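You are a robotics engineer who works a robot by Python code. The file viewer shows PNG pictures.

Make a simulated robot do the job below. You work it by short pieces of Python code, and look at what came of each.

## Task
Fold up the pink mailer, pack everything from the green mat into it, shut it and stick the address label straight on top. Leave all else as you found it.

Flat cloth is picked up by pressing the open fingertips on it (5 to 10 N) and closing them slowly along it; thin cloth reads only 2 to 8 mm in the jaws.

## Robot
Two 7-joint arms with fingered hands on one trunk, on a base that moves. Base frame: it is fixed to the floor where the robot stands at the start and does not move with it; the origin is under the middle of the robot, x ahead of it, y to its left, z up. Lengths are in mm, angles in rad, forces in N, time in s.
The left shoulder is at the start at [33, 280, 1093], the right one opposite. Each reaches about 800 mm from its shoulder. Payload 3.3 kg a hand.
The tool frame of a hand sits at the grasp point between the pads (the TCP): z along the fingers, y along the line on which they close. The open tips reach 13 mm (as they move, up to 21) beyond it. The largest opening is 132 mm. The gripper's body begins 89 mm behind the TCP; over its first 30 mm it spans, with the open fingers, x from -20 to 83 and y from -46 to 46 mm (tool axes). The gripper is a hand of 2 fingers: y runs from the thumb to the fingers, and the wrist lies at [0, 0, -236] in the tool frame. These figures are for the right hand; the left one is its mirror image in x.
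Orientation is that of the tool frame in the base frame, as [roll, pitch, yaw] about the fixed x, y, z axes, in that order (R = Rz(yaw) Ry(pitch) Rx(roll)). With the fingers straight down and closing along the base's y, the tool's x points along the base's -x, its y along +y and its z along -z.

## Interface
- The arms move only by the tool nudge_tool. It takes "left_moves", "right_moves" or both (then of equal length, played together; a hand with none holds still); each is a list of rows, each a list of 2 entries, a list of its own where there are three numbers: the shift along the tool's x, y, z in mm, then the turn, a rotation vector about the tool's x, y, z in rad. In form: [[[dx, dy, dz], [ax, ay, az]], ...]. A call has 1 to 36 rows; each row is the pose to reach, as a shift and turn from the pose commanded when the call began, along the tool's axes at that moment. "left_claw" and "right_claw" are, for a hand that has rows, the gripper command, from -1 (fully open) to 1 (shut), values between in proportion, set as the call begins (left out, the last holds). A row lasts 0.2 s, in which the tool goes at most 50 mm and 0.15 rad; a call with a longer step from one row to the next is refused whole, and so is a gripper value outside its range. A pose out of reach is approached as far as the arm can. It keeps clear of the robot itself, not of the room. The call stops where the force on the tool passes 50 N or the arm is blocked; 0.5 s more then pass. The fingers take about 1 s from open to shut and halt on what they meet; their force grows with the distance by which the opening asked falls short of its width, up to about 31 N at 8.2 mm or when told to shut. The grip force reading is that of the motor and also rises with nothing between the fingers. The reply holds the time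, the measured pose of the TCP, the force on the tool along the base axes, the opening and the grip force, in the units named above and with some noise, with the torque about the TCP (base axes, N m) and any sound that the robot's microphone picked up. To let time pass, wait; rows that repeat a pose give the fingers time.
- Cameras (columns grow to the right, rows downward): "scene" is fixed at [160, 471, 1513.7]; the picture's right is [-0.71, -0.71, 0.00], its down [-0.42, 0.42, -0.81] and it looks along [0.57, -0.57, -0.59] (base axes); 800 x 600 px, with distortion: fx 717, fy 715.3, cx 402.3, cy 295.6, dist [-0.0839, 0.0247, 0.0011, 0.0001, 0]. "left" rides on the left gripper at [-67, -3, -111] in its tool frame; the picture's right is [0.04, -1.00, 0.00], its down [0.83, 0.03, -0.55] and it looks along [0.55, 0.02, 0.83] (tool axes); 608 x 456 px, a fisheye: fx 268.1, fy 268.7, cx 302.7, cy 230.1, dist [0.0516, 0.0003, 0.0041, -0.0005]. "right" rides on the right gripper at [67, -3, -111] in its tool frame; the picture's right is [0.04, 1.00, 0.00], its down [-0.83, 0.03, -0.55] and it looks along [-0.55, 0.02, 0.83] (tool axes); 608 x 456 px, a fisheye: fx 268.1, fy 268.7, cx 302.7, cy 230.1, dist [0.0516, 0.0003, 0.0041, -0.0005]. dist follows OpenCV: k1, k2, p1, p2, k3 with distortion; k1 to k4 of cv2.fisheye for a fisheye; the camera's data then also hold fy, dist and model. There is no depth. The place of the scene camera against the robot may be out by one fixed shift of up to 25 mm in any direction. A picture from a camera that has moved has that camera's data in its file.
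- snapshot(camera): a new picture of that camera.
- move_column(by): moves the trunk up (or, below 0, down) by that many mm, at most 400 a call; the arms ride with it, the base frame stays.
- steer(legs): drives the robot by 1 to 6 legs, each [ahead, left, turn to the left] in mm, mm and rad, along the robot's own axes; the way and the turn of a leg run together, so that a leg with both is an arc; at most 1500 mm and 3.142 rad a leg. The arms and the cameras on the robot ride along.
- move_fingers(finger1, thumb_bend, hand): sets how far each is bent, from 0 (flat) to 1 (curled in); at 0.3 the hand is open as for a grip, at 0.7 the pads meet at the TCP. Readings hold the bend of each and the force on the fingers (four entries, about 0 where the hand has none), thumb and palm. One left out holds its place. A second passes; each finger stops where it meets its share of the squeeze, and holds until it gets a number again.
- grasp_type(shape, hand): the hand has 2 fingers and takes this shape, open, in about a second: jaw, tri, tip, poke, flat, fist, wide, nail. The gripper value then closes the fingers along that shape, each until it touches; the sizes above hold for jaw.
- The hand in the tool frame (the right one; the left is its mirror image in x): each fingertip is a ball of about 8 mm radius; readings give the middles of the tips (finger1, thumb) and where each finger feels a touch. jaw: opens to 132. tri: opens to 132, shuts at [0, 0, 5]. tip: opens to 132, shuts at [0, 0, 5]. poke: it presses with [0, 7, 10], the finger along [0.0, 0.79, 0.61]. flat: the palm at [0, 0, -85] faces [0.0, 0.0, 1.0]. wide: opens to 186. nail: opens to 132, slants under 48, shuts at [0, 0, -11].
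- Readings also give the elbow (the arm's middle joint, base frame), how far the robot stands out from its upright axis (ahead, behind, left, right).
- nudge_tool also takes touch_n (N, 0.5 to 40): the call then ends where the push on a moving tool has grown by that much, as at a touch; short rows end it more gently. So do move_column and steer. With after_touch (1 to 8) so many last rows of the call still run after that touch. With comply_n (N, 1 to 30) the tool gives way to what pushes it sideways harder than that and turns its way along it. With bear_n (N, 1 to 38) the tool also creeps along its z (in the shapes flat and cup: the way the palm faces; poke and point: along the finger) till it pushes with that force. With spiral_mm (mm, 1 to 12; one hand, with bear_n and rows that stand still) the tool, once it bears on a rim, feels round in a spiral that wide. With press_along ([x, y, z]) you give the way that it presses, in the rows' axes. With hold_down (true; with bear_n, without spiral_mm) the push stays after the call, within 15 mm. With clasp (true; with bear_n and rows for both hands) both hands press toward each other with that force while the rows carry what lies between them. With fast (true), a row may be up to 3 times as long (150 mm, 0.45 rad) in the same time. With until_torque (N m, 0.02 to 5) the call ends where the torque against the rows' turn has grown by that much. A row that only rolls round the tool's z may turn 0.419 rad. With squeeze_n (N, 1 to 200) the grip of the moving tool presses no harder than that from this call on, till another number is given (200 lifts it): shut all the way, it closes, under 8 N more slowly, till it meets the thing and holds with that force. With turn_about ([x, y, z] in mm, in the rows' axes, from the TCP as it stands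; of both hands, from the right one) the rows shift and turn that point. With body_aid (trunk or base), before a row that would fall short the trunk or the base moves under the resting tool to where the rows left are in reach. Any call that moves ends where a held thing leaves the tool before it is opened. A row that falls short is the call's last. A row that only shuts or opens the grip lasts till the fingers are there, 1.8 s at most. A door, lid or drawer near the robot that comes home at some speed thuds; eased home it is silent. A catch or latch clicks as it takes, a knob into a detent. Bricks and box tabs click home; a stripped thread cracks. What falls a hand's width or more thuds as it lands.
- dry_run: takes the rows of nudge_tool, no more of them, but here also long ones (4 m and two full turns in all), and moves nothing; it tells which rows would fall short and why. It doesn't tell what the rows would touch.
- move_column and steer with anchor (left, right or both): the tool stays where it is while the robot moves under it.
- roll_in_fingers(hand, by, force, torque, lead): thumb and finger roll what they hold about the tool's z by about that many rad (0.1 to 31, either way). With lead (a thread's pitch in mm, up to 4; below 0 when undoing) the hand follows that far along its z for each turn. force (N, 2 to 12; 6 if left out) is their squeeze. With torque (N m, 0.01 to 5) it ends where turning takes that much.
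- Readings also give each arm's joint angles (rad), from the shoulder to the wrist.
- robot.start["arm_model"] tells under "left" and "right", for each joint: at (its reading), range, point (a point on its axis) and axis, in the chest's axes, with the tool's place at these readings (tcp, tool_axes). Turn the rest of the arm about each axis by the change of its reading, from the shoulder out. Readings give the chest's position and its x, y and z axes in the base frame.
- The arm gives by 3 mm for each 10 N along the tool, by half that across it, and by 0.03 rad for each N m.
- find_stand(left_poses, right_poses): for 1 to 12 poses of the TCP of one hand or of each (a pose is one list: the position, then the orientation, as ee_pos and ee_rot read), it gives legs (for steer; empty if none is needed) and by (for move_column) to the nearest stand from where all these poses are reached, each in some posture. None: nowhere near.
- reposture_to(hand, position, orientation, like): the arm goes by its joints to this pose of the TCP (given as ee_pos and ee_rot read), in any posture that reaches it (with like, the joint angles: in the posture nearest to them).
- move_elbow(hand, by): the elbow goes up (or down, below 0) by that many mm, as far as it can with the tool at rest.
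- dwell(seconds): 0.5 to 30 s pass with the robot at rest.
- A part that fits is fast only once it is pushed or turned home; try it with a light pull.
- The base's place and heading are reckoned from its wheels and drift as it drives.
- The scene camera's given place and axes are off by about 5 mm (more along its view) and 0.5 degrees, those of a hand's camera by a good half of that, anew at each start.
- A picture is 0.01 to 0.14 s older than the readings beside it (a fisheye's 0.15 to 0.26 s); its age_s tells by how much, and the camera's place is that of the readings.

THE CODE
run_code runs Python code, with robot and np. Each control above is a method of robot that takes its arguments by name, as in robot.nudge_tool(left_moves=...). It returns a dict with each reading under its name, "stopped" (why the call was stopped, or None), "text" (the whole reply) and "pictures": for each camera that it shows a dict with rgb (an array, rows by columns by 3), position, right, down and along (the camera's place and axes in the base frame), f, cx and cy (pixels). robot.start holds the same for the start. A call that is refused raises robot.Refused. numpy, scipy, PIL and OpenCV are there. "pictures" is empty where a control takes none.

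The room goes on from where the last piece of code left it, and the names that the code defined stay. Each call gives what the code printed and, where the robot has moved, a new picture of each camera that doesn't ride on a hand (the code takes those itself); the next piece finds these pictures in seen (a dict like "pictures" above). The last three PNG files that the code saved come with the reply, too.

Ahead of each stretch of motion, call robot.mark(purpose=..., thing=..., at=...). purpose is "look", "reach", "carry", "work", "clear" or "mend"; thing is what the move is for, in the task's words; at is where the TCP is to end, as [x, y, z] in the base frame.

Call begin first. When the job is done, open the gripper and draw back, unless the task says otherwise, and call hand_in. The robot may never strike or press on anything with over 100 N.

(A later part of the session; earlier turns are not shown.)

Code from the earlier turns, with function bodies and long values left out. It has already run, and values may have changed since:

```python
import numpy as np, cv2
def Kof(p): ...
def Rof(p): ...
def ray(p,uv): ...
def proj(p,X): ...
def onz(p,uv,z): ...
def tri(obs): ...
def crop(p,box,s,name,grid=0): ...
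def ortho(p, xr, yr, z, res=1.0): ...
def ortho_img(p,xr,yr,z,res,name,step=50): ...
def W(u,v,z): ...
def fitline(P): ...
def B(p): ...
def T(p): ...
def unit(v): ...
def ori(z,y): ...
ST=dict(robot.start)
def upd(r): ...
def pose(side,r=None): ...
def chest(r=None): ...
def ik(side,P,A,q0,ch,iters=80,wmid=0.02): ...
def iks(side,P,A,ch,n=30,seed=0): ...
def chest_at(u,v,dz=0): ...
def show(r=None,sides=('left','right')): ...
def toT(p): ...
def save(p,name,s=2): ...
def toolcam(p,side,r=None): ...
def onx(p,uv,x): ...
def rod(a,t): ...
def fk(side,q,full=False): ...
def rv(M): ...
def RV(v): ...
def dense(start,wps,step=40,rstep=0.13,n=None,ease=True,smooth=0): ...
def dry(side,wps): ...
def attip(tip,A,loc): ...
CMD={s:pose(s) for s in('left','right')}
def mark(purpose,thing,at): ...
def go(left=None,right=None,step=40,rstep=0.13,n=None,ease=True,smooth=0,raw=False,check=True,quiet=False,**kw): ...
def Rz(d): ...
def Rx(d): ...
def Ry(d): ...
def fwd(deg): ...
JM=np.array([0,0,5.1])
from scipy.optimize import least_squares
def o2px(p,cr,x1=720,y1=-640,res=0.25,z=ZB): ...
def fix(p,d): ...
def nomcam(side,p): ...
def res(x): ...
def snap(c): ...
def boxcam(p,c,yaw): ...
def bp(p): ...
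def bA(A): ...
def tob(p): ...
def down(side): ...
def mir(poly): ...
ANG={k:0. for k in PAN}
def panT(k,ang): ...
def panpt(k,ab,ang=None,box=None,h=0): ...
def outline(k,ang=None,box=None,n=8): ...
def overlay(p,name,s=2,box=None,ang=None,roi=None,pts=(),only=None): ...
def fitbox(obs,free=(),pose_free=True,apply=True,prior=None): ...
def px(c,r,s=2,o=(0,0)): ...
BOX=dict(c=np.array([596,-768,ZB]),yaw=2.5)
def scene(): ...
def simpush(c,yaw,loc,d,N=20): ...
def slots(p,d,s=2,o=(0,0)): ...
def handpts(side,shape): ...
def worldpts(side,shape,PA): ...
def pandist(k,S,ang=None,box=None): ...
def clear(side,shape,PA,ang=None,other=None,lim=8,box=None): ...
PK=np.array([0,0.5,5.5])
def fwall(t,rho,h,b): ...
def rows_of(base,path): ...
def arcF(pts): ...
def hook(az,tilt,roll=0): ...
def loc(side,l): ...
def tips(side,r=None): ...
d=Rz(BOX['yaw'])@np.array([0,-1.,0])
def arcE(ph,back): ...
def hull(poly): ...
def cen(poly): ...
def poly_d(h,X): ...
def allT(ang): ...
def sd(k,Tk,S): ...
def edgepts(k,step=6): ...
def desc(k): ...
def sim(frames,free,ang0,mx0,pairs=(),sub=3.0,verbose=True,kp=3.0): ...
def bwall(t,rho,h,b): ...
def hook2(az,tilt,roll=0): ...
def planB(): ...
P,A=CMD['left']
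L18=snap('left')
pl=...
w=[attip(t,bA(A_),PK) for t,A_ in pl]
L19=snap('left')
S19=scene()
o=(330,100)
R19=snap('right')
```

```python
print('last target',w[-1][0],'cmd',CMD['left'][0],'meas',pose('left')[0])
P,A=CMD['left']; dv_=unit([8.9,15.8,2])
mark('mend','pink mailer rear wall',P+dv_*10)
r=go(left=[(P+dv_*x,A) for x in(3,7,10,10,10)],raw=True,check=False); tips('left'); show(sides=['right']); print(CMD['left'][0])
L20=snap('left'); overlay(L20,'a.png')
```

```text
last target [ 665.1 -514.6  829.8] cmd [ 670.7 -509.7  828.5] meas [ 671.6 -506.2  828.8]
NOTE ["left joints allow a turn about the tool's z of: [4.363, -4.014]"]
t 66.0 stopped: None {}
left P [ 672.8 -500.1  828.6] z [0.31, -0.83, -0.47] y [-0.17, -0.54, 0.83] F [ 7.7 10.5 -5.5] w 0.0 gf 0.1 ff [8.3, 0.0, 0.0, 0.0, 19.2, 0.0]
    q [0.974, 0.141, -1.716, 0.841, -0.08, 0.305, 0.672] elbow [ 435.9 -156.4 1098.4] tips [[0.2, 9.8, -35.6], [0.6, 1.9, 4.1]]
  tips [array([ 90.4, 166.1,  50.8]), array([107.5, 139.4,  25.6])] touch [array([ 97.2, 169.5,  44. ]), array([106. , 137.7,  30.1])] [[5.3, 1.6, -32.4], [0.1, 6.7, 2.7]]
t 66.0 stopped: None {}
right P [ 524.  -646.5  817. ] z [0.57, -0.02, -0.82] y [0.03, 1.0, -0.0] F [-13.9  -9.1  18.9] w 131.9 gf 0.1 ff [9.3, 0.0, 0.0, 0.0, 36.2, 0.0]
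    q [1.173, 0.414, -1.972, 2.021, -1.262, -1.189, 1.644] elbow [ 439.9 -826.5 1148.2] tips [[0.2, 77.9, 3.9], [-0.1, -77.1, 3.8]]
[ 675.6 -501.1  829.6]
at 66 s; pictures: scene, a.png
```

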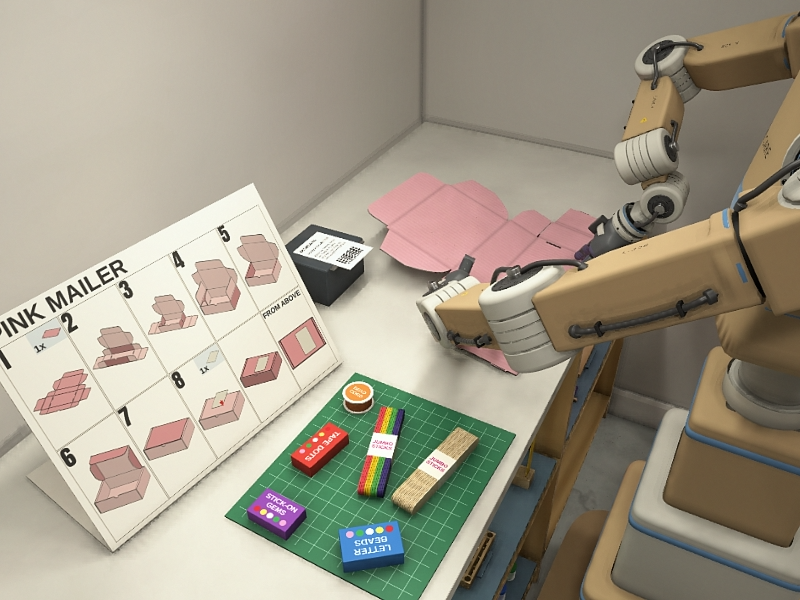

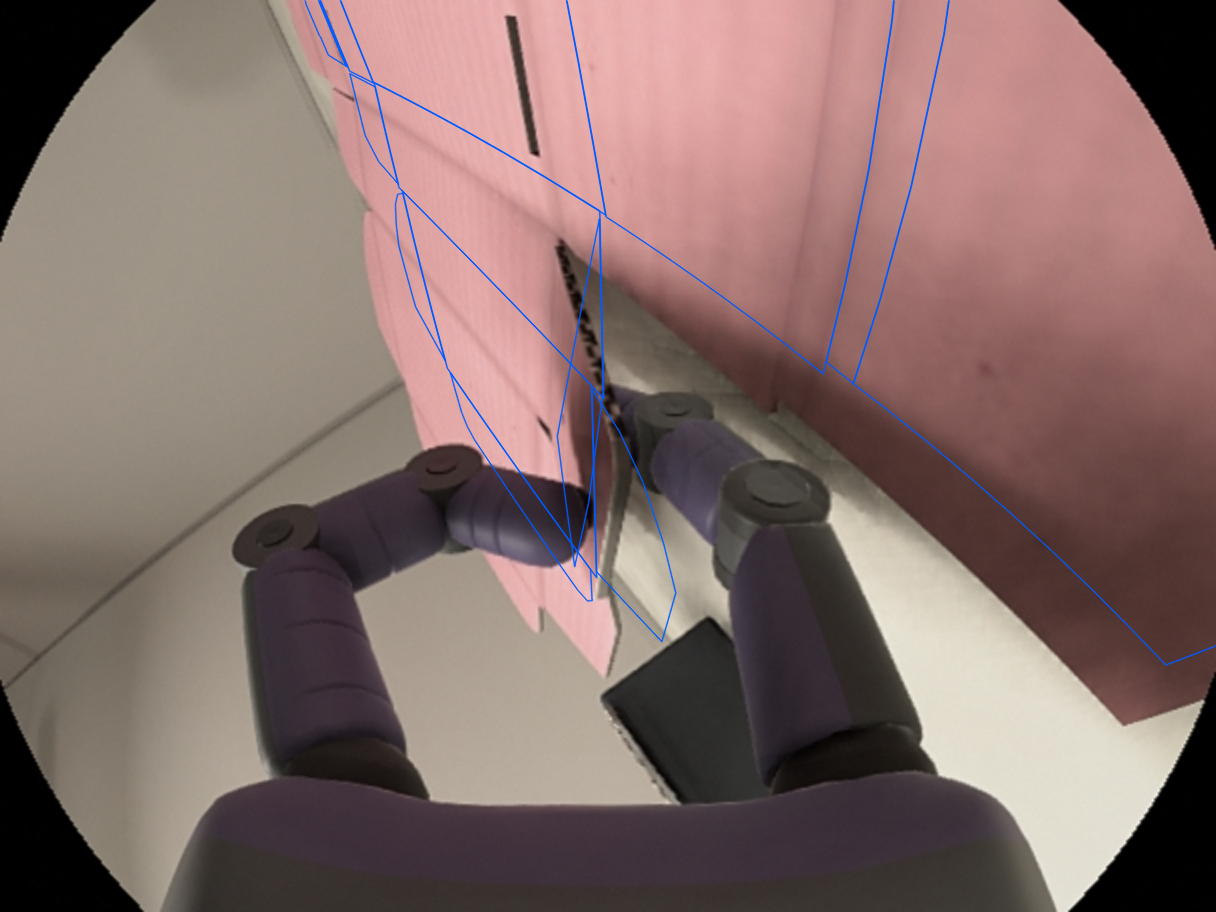

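```python
print(r['text'])
F=T(r['left_ft_force']); Mq=T(r['left_torque'])*1000; P,A=pose('left')
Mc=Mq+np.cross(P-bp((73.5,109,0)),F); print('F box',Rz(BOX['yaw']).T@F,'M about corner',Rz(BOX['yaw']).T@Mc)
R20=snap('right'); overlay(R20,'a.png'); S20=scene(); overlay(S20,'b.png',3,roi=(330,100,680,400)); tips('right'); crop(L20,(220,100,400,350),5,'c.png')
```

```text
time: 66.0
left_ee_pos: [790.6, -278.8, 828.6]
left_ee_rot: [2.09, -0.311, 0.482]
left_ft_force: [4.3, 12.3, -5.5]
left_mean force: [3.69, 11.94, -6.91]
left_torque: [0.19, 0.05, 0.22]
left_grip_width: 0.0
left_grip_force: 0.1
left_shape: poke
left_bend: [0.82, 0.34]
left_finger forces: [8.3, 0.0, 0.0, 0.0, 19.2, 0.0]
left_fingertips: [[0.2, 9.8, -35.6], [0.6, 1.9, 4.1]]
left_touch: [[5.3, 1.6, -32.4], [0.1, 6.7, 2.7]]
left_joint angles: [0.974, 0.141, -1.716, 0.841, -0.08, 0.305, 0.672]
left_elbow: [462.7, -20.5, 1098.4]
right_ee_pos: [691.7, -462.6, 817.0]
right_ee_rot: [-3.138, 0.607, -2.872]
right_ft_force: [-10.6, -12.8, 18.9]
right_mean force: [-9.72, -12.92, 22.53]
right_still pressing with: 18
right_torque: [-0.13, 0.06, -1.22]
right_grip_width: 131.9
right_grip_force: 0.1
right_shape: jaw
right_bend: [0.26, 0.28]
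right_finger forces: [9.3, 0.0, 0.0, 0.0, 36.2, 0.0]
right_fingertips: [[0.2, 77.9, 3.9], [-0.1, -77.1, 3.8]]
right_touch: [[5.0, 84.6, 9.6], [2.6, -83.3, 8.5]]
right_joint angles: [1.173, 0.414, -1.972, 2.021, -1.262, -1.189, 1.644]
right_elbow: [664.6, -659.5, 1148.2]
left joints allow a turn about the tool's z of: [4.363, -4.014]
trunk travel left (down, up): [-548.0, 213.0]
robot x, y, heading: [299.0, -376.5, 0.294]
stands out: [516.0, 301.0, 363.0, 438.0]
chest position: [300.5, -374.9, 1265.4]
chest axes: [[0.9578, 0.2871, -0.0132], [-0.2871, 0.9579, -0.0005], [0.0125, 0.0042, 0.9999]]
F box [ 6.5 11.3 -5.5] M about corner [-285.4  357.5  358.7]
  tips [array([-29.8,  58.6,  10.7]), array([-16.6, -95.8,  11.4])] touch [array([-31. ,  65.2,   3.2]), array([ -15.6, -102. ,    6. ])] [[5.0, 84.6, 9.6], [2.6, -83.3, 8.5]]
at 66 s; pictures: a.png, b.png, c.png
```

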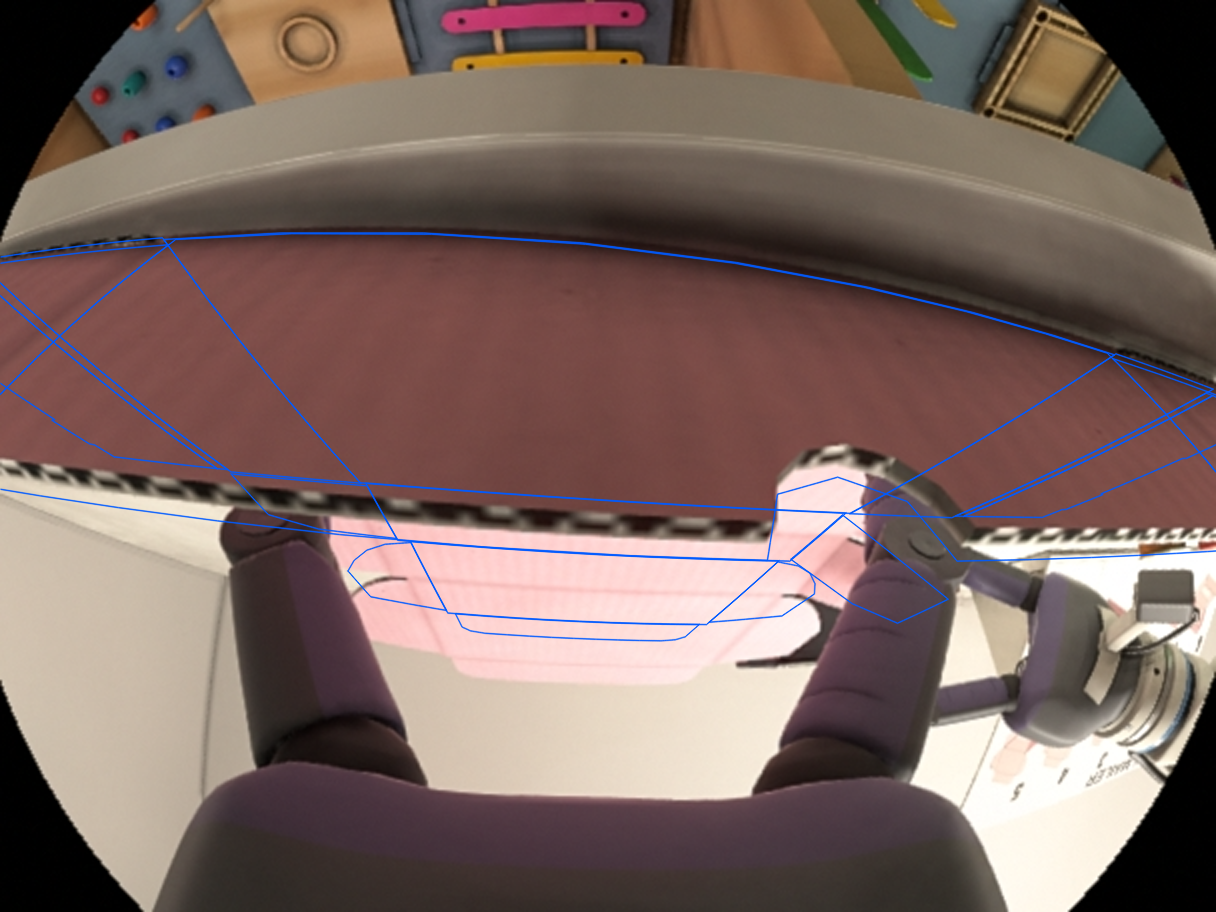

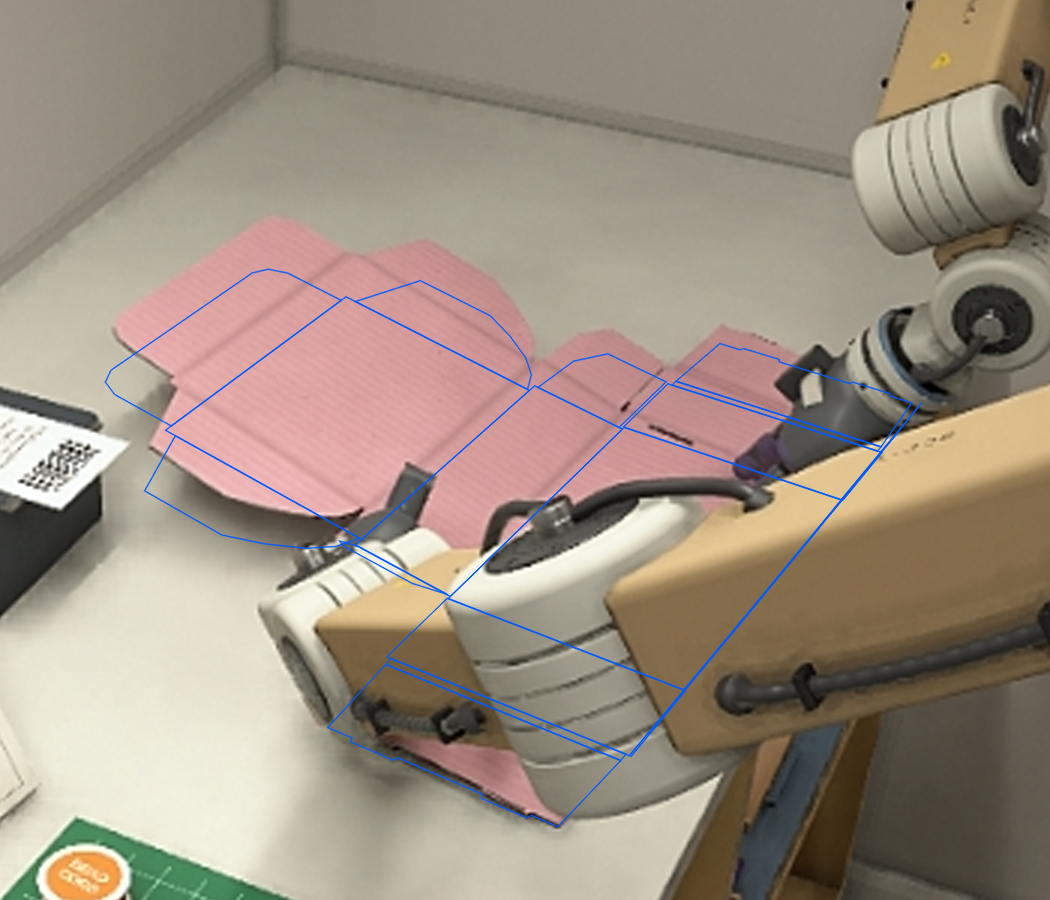

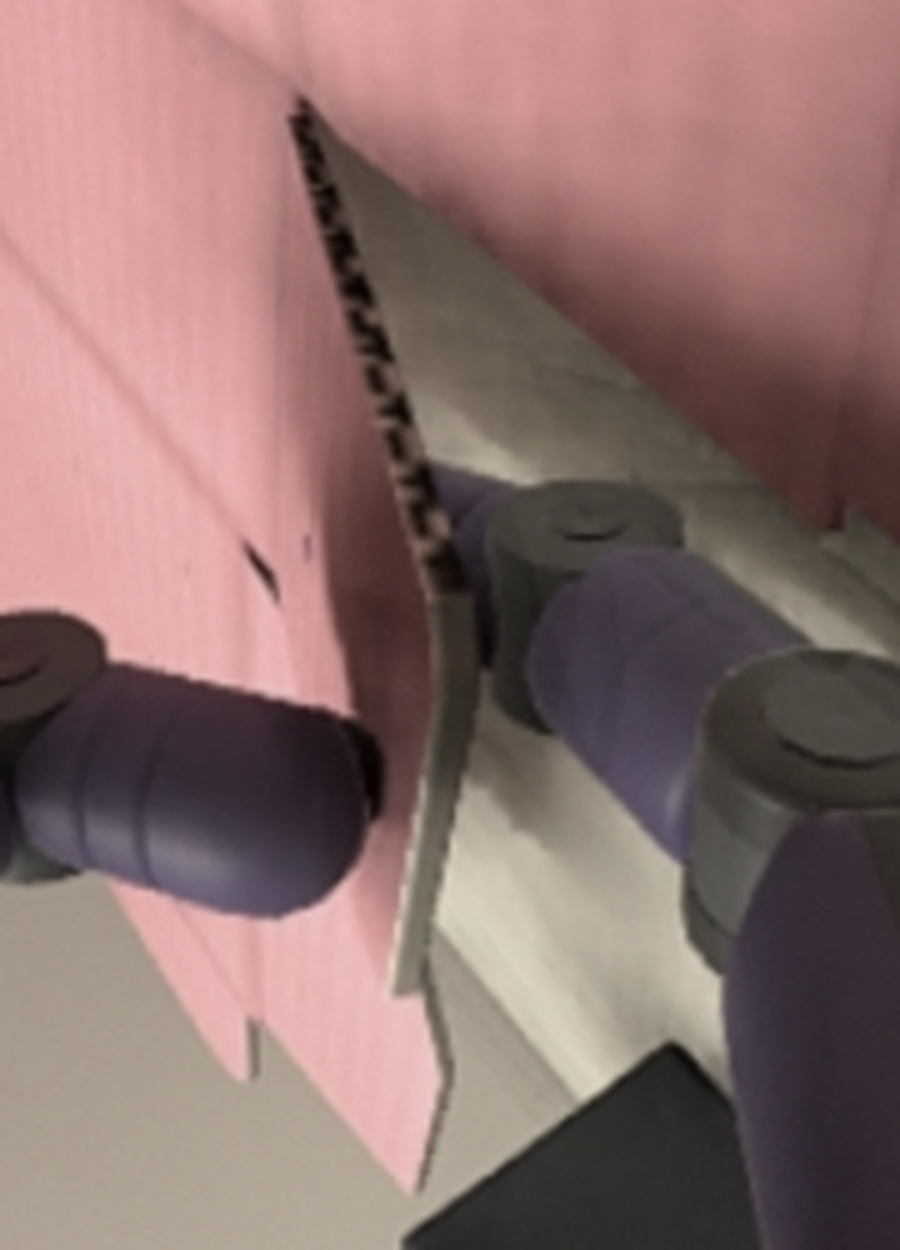

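```python
P,A=CMD['left']; dv_=Rz(BOX['yaw'])@np.array([3,6,-9.])
r=go(left=[(P+dv_*x,A) for x in(.35,.7,1,1,1)],raw=True,check=False); tips('left'); show(sides=['right']); print(r['right_torque'])
L21=snap('left'); overlay(L21,'a.png'); S21=scene(); overlay(S21,'b.png',3,roi=(330,100,680,400))
for a0,tl in((8,43),(0,40),(15,45)):
    p=attip(bp((a0,-22,8.3)),bA(fwd(tl)),JM); print(a0,tl,dry('right',[p]).split('\n')[0],clear('right','open',p,{'front':66,'back':130}))
```

```text
NOTE ["left joints allow a turn about the tool's z of: [4.363, -3.491]"]
t 68.1 stopped: None {}
left P [ 675.8 -497.9  819.5] z [0.3, -0.83, -0.47] y [-0.18, -0.53, 0.83] F [ 5.3  8.4 -3.5] w 0.0 gf 0.0 ff [6.3, 0.0, 0.1, 0.0, 15.0, 0.0]
    q [0.96, 0.112, -1.717, 0.754, -0.075, 0.37, 0.661] elbow [ 430.3 -164.3 1087.8] tips [[-0.2, 13.0, -31.1], [0.2, 0.5, 5.6]]
  tips [array([ 94.2, 163.4,  42. ]), array([110.6, 141.4,  14.6])] touch [array([100.6, 164.8,  34.8]), array([109. , 139.7,  19.2])] [[3.8, 5.5, -26.3], [-0.3, 5.4, 4.1]]
t 68.1 stopped: None {}
right P [ 523.9 -644.4  814.8] z [0.57, -0.0, -0.82] y [0.02, 1.0, 0.01] F [ -7.6 -12.2  17. ] w 131.7 gf 0.0 ff [10.0, 0.0, 0.0, 0.0, 48.7, 0.0]
    q [1.192, 0.431, -2.018, 2.033, -1.14, -1.197, 1.553] elbow [ 443.  -829.2 1148.7] tips [[0.2, 73.2, 6.1], [0.6, -75.0, 5.2]]
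[0.16, 0.08, -0.65]
8 43 every row is in reach {'th-base': 1.1, 'th-table': 3.0, 'f1-base': 0.9, 'f1-table': 2.8, 'wrist-tuck': 6.8}
0 40 every row is in reach {'th-base': 1.1, 'th-table': 3.0, 'f1-base': 0.9, 'f1-table': 2.8, 'palm-lid': 7.7, 'palm-tuck': 8.0, 'wrist-tuck': 3.4}
15 45 every row is in reach {'th-base': 1.1, 'th-table': 3.0, 'f1-base': 0.9, 'f1-table': 2.8, 'palm-lid': 7.2, 'wrist-tuck': 7.9, 'cam-front': 6.6}
at 68 s; pictures: scene, a.png, b.png
```

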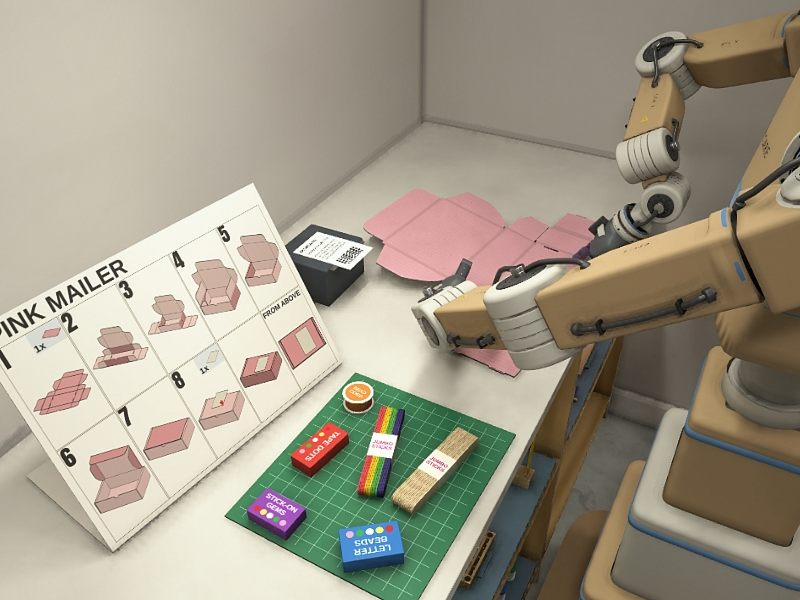

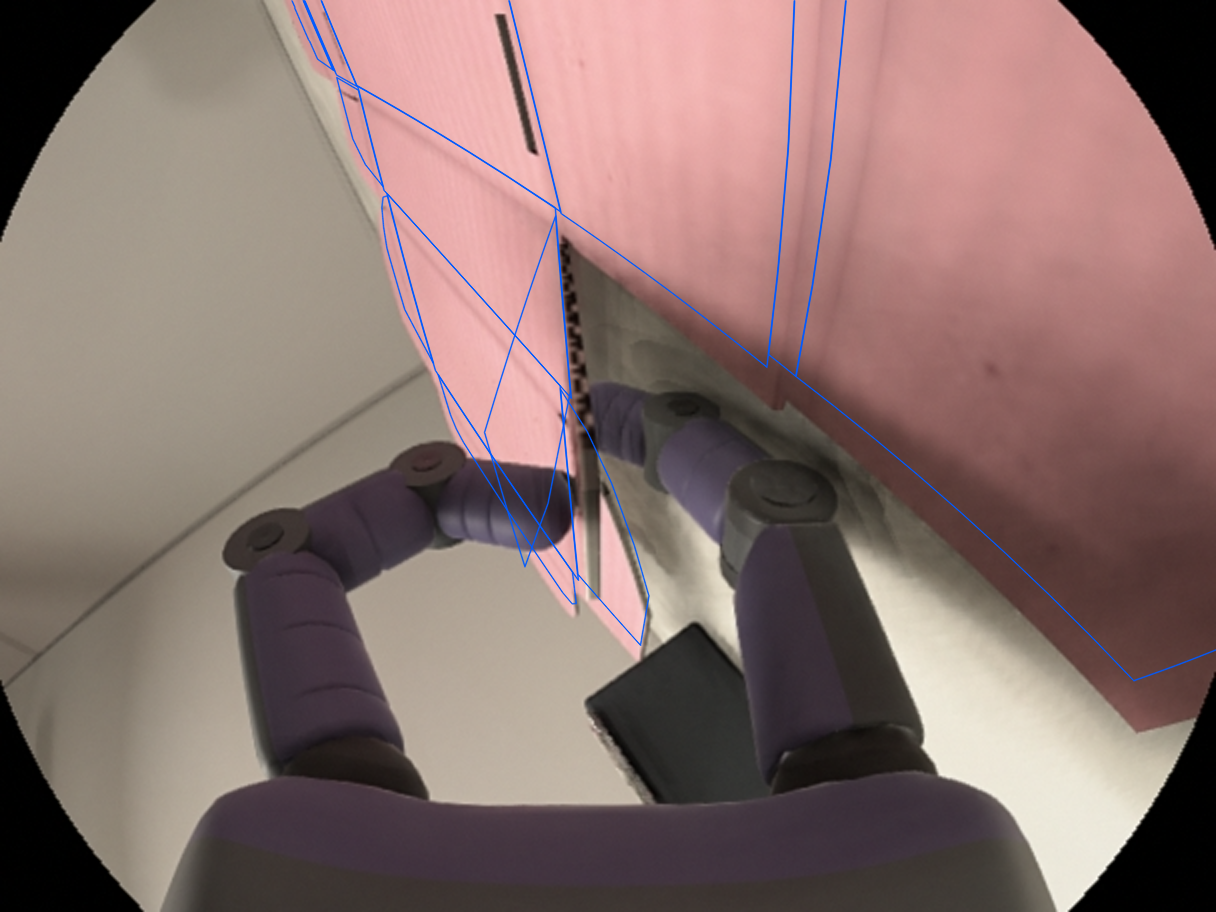

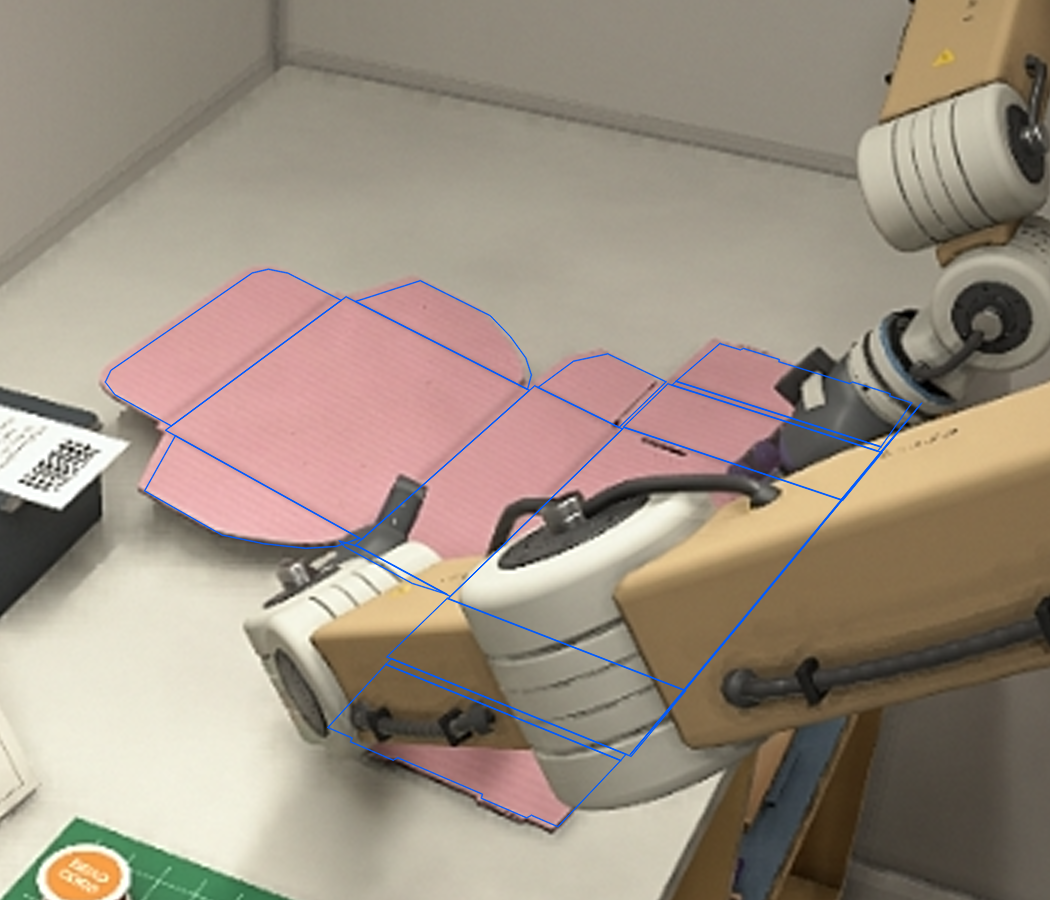

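```python
tips('right')
P,A=pose('right'); CMD['right']=(P+[0,0,-4.5],A)
mark('mend','pink mailer',P+[0,0,8])
r=go(right=[(P+[0,0,z],A) for z in(-2,1,5,8,8,8)],raw=True,check=False); tips('right'); show(sides=['left']); tips('left')
L22=snap('left'); overlay(L22,'a.png'); S22=scene(); overlay(S22,'b.png',3,roi=(330,100,680,400)); R22=snap('right'); overlay(R22,'c.png')
```

```text
tips [array([-29.5,  56.1,   7.7]), array([-15.8, -91.5,   6.6])] touch [array([-30.9,  63.1,   0.1]), array([-14.5, -98.6,   1.6])] [[5.1, 80.3, 12.0], [2.9, -82.2, 9.5]]
NOTE ["right joints allow a turn about the tool's z of: [5.236, -5.061]"]
t 69.8 stopped: None {}
right P [ 525.4 -642.   824.8] z [0.57, -0.01, -0.82] y [0.01, 1.0, -0.0] F [-3.  -3.4  6.7] w 129.0 gf 0.0 ff [2.4, 0.0, 0.1, 0.0, 25.3, 0.0]
    q [1.185, 0.408, -1.958, 2.047, -1.306, -1.182, 1.663] elbow [ 443.7 -820.6 1146.4] tips [[0.5, 68.2, 7.7], [0.2, -66.0, 8.0]]
  tips [array([-27.9,  53.7,  15.2]), array([-12.8, -79.7,  15.5])] touch [array([-28.7,  59.4,   7.2]), array([-10.7, -86.9,   8.1])] [[5.2, 74.0, 14.2], [3.4, -73.4, 14.8]]
t 69.8 stopped: None {}
left P [ 674.7 -501.1  822.4] z [0.3, -0.84, -0.46] y [-0.18, -0.53, 0.83] F [ 2.8  4.3 -2.2] w 0.0 gf 0.1 ff [1.3, 0.0, 0.0, 0.0, 4.7, 0.0]
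    q [0.958, 0.108, -1.717, 0.754, -0.072, 0.377, 0.66] elbow [ 430.5 -164.7 1091.9] tips [[-0.2, 9.1, -33.5], [0.4, 4.7, 3.0]]
  tips [array([ 93.1, 164.3,  42.6]), array([108.5, 137.9,  22.2])] touch [array([ 91.2, 165.8,  32.4]), array([106. , 137.1,  28.7])] [[-4.7, 0.0, -30.7], [-0.1, 10.8, -0.3]]
at 71 s; pictures: scene, a.png, b.png, c.png
```

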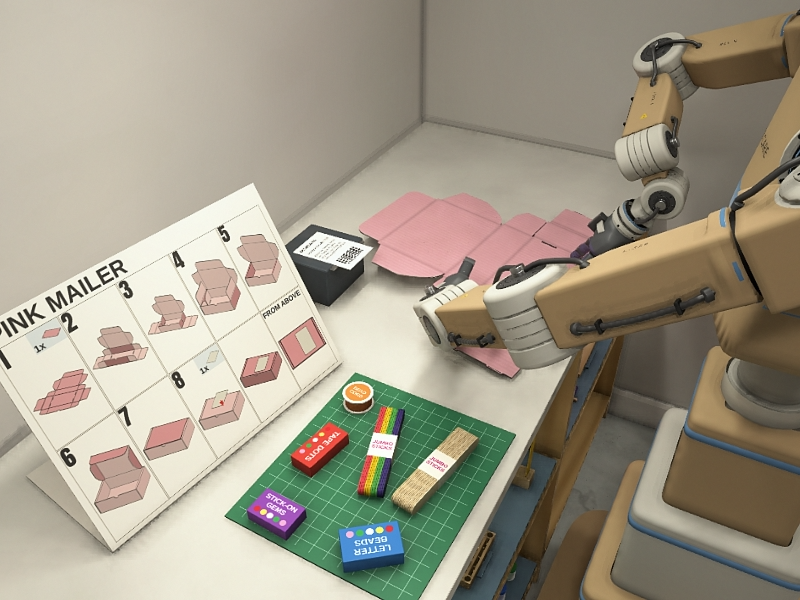

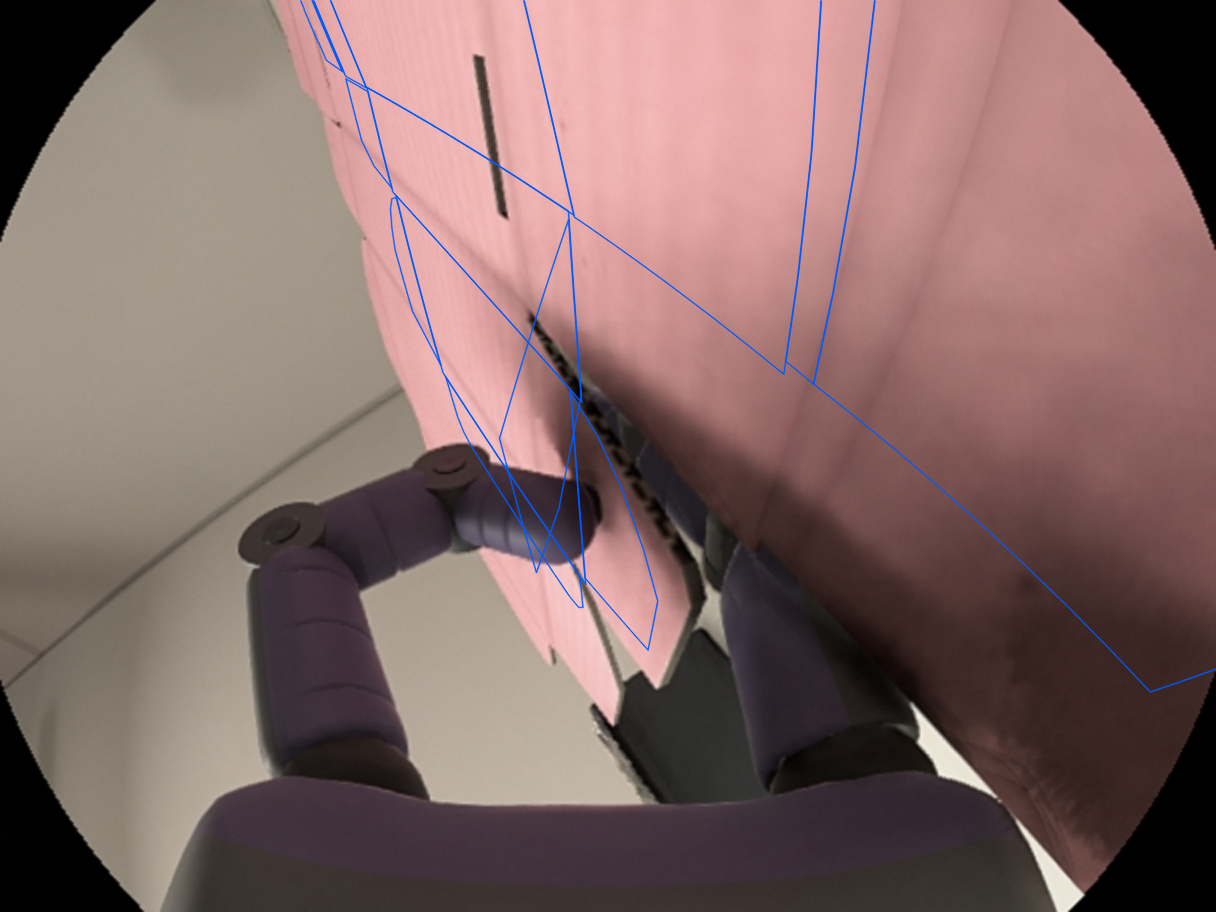

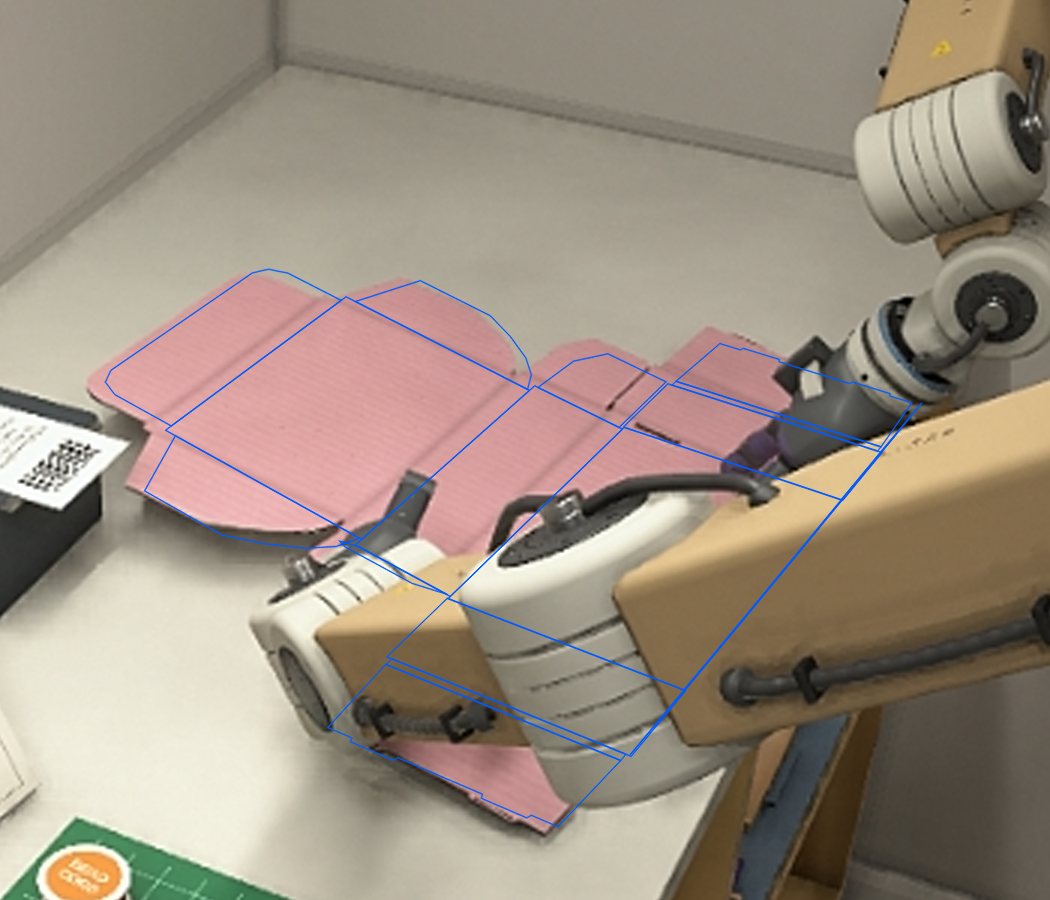

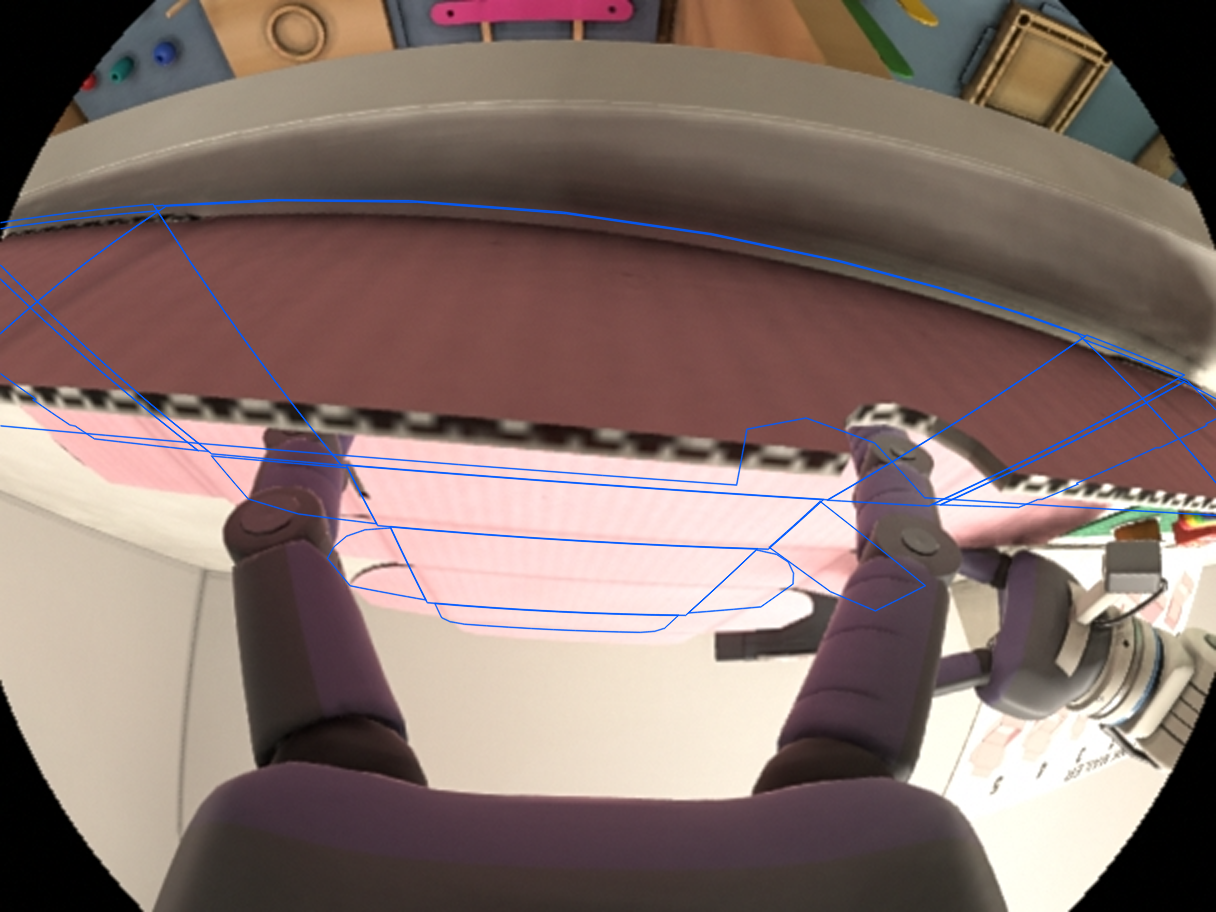

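```python
r=upd(robot.dwell(seconds=0.5)); show(); tips('right'); tips('left'); print(r['left_torque'],r['right_torque'])
L23=snap('left'); save(L23,'a.png'); S23=scene(); crop(S23,(330,100,680,400),3,'b.png'); R23=snap('right'); save(R23,'c.png')
```

```text
t 71.3 stopped: None {}
left P [ 673.7 -504.1  822.2] z [0.29, -0.84, -0.46] y [-0.18, -0.52, 0.83] F [ 0.4 -1.  -0.7] w 0.0 gf 0.1 ff [0.0, 0.1, 0.0, 0.0, 0.5, 0.0]
    q [0.958, 0.106, -1.717, 0.757, -0.073, 0.375, 0.661] elbow [ 430.3 -166.3 1092.9] tips [[0.1, 10.9, -32.9], [0.4, -0.5, 4.6]]
right P [ 525.1 -640.2  823.8] z [0.57, 0.0, -0.82] y [-0.0, 1.0, 0.0] F [ 0.8 -0.6 -0.8] w 129.8 gf 0.1 ff [0.3, 0.1, 0.1, 0.1, 24.9, 0.0]
    q [1.19, 0.414, -1.969, 2.053, -1.267, -1.185, 1.632] elbow [ 444.6 -823.5 1151.5] tips [[-0.1, 74.3, 5.2], [0.1, -72.8, 5.6]]
  tips [array([-30.6,  61.3,  17.1]), array([-13.3, -84.7,  16.1])] touch [None, array([-12.6, -91.8,   9.4])] [None, [4.0, -79.9, 11.0]]
  tips [array([ 92.9, 160.1,  43.7]), array([109. , 136.4,  17. ])] touch [None, array([108.5, 133.7,  24.8])] [None, [1.5, 7.5, 2.9]]
[0.01, 0.0, -0.01] [0.06, 0.04, -0.01]
at 71 s; pictures: scene, a.png, b.png, c.png
```

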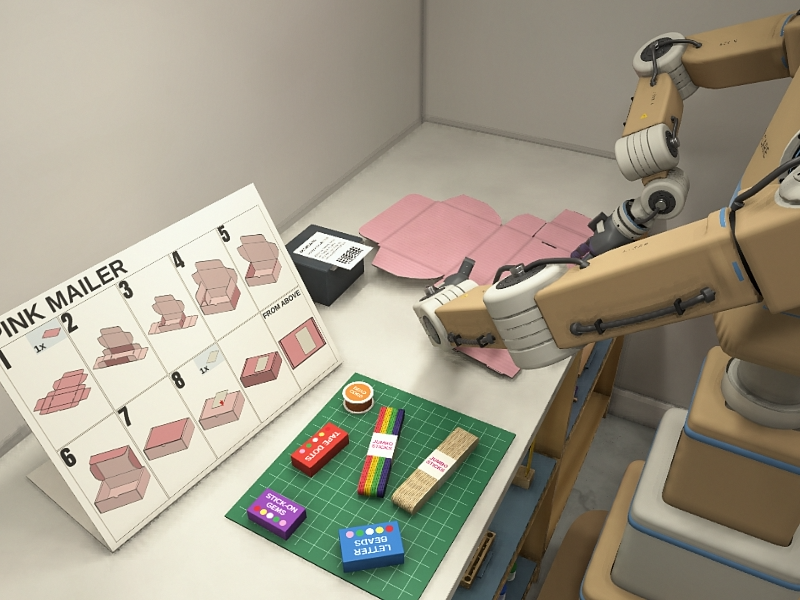

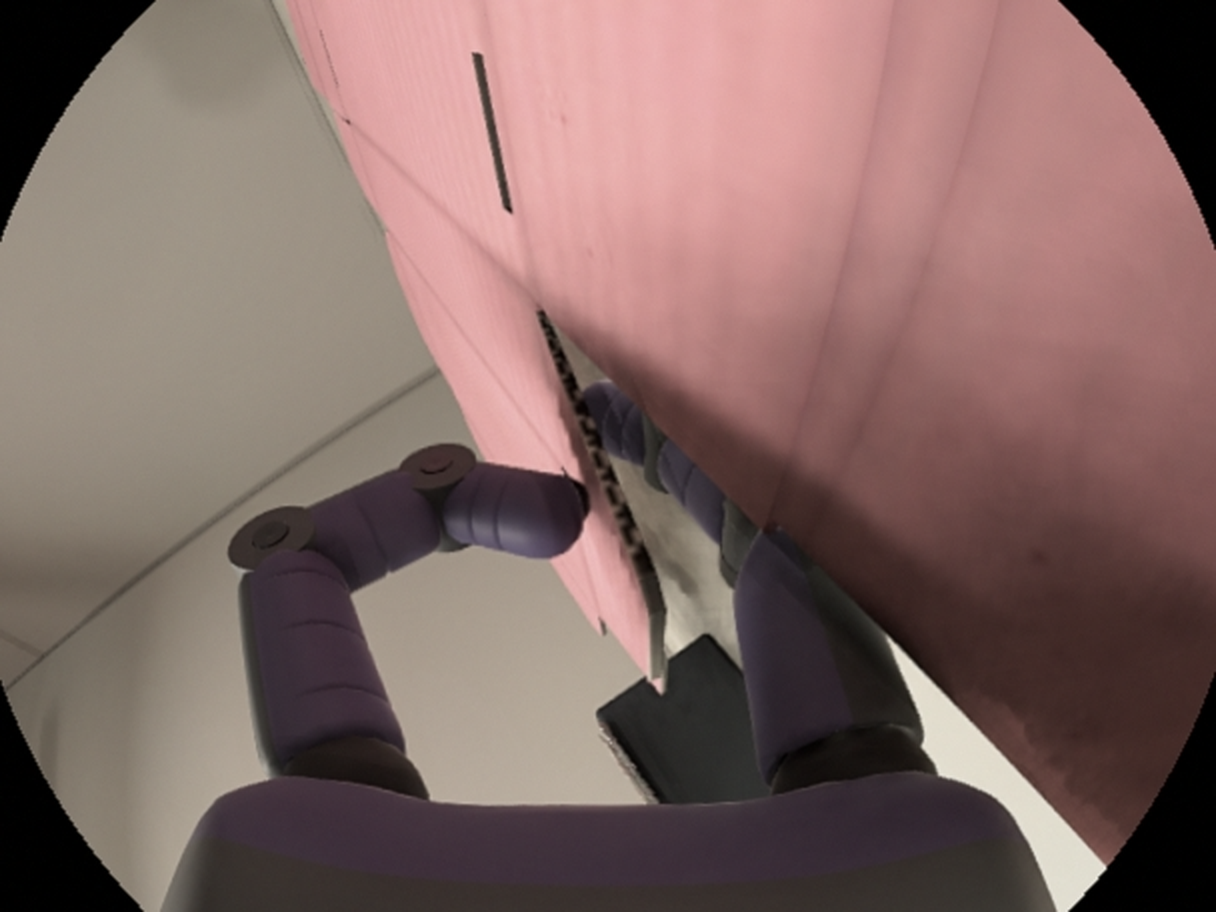

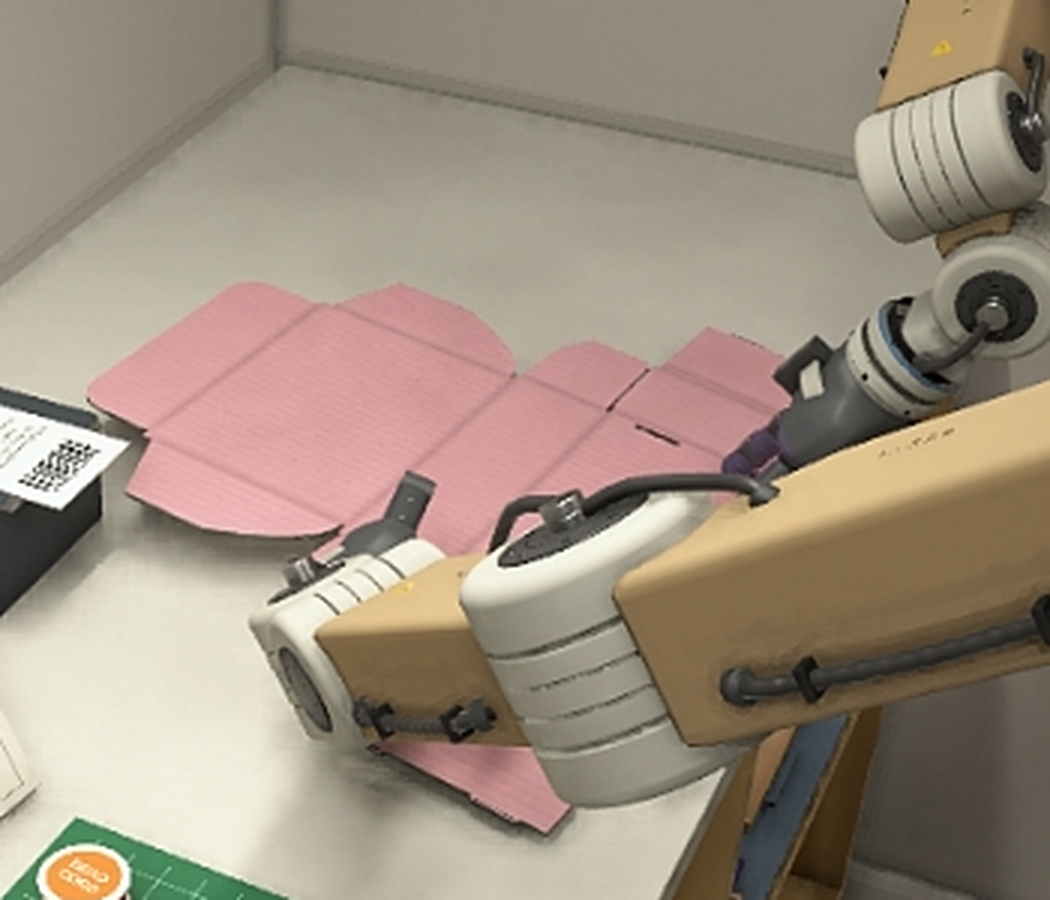

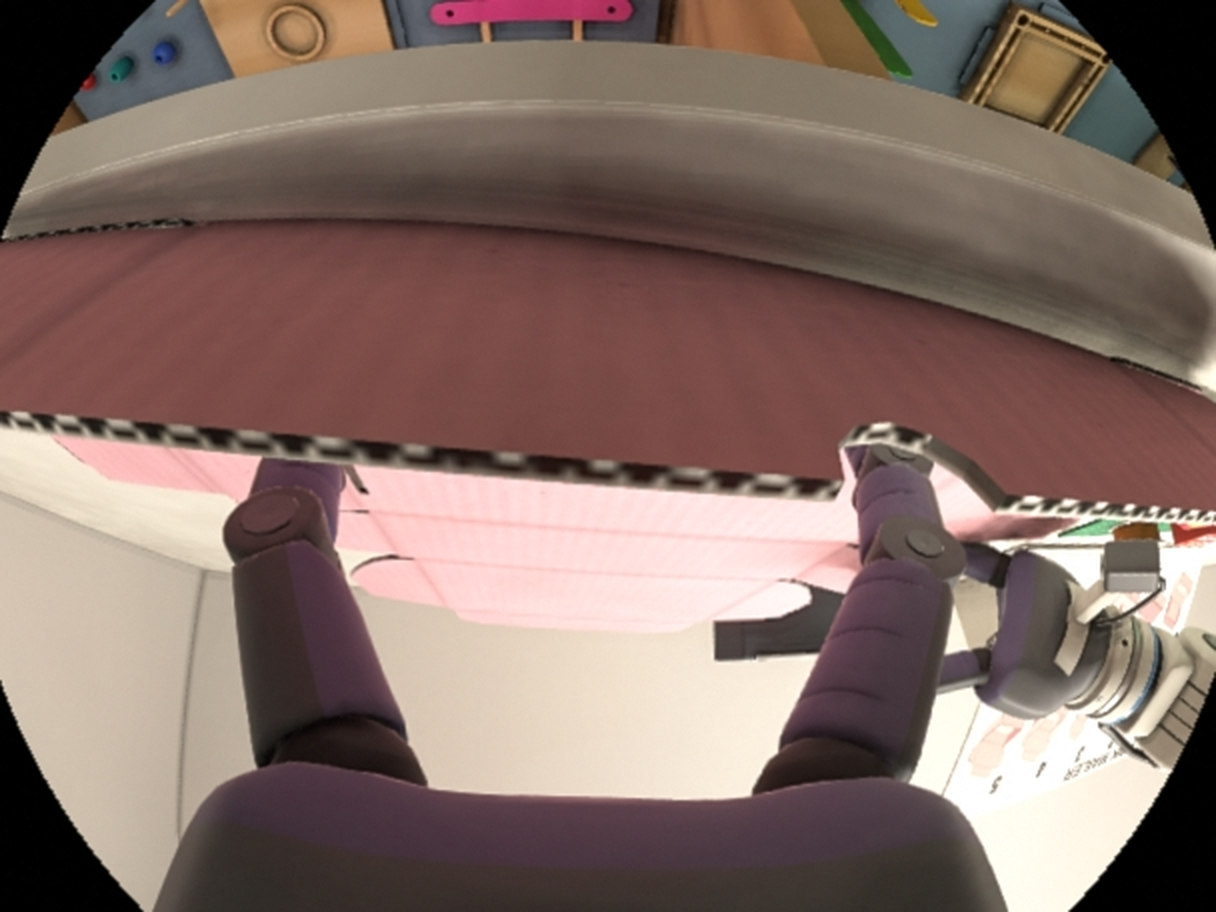

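```python
def fit6(obs,free=(),apply=False):
    def un(x):
        bx=dict(c=x[:3].copy(),yaw=x[3],tilt=Rx(x[4])@Ry(x[5])); an=dict(ANG); an.update(zip(free,x[6:])); return bx,an
    x0=np.r_[BOX['c'],BOX['yaw'],0,0,[ANG[k] for k in free]]
    def f(x):
        bx,an=un(x); return np.concatenate([proj(p,panpt(k,ab,an,bx))[0]-np.array(uv) for p,k,ab,uv in obs]+[(x-x0)*1e-3])
    s=least_squares(f,x0); bx,an=un(s.x); print('fit6',np.round(s.x,1),'res',np.round(s.fun[:2*len(obs)],1)); return bx,an
o=(330,100); ANG.update(back=0,lid=0,beL=15)
obs=slots(L23,dict(LBn=(477,53),LBf=(509,211)))+[(L23,'outL',(74,177),px(760,535)),(L23,'beL',(120,178),px(650,680)),(L23,'base',(76,-111),px(349,122))]+slots(S23,dict(RBf=(637,426),RBn=(679,442)),3,o)+[(S23,'dustL',(256,157),px(126,493,3,o)),(S23,'dustR',(256,-157),px(400,284,3,o)),(S23,'inL',(-68,246),px(549,831,3,o)),(S23,'inR',(68,-246),px(709,327,3,o)),(S23,'back',(138.5,-105),px(515,375,3,o)),(R23,'front',(-138,-11),px(835,498))]
bx,an=fit6(obs,['back','lid','beL','front','outL','outR'])
overlay(L23,'a.png',box=bx,ang=an); overlay(S23,'b.png',3,roi=(330,100,680,400),box=bx,ang=an)
def tob6(X,bx): return (Rz(bx['yaw'])@bx['tilt']).T@(X-bx['c'])
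for s_ in('right','left'):
    P,A=pose(s_); print(s_,[tob6(P+A@np.array(t),bx) for t in ST[s_+'_fingertips']],tob6(P+A@np.array(ST[s_+'_touch'][1]),bx))
```

```text
fit6 [ 556.4 -618.   814.1   -6.     0.9   -6.8   -0.8   -2.    13.8   69.    -1.     0.9] res [ 0.8 -0.2 -0.9 -0.6 -0.7 -0.6  0.1  0.2  0.4  0.4 -0.9 -0.1 -0.5  0.9 -1.  -0.4 -0.4  0.3 -1.5  0.2 -1.  -0.3  0.1  0.2  0.3  0.2]
right [array([-32.8,  49. ,   8.9]), array([-17.2, -97.3,   8.5])] [ -17.4 -104.4    1.9]
left [array([ 94.1, 146.7,  19.1]), array([106.7, 122.3,  -9. ])] [107.  119.8  -1.1]
at 71 s; pictures: a.png, b.png
```

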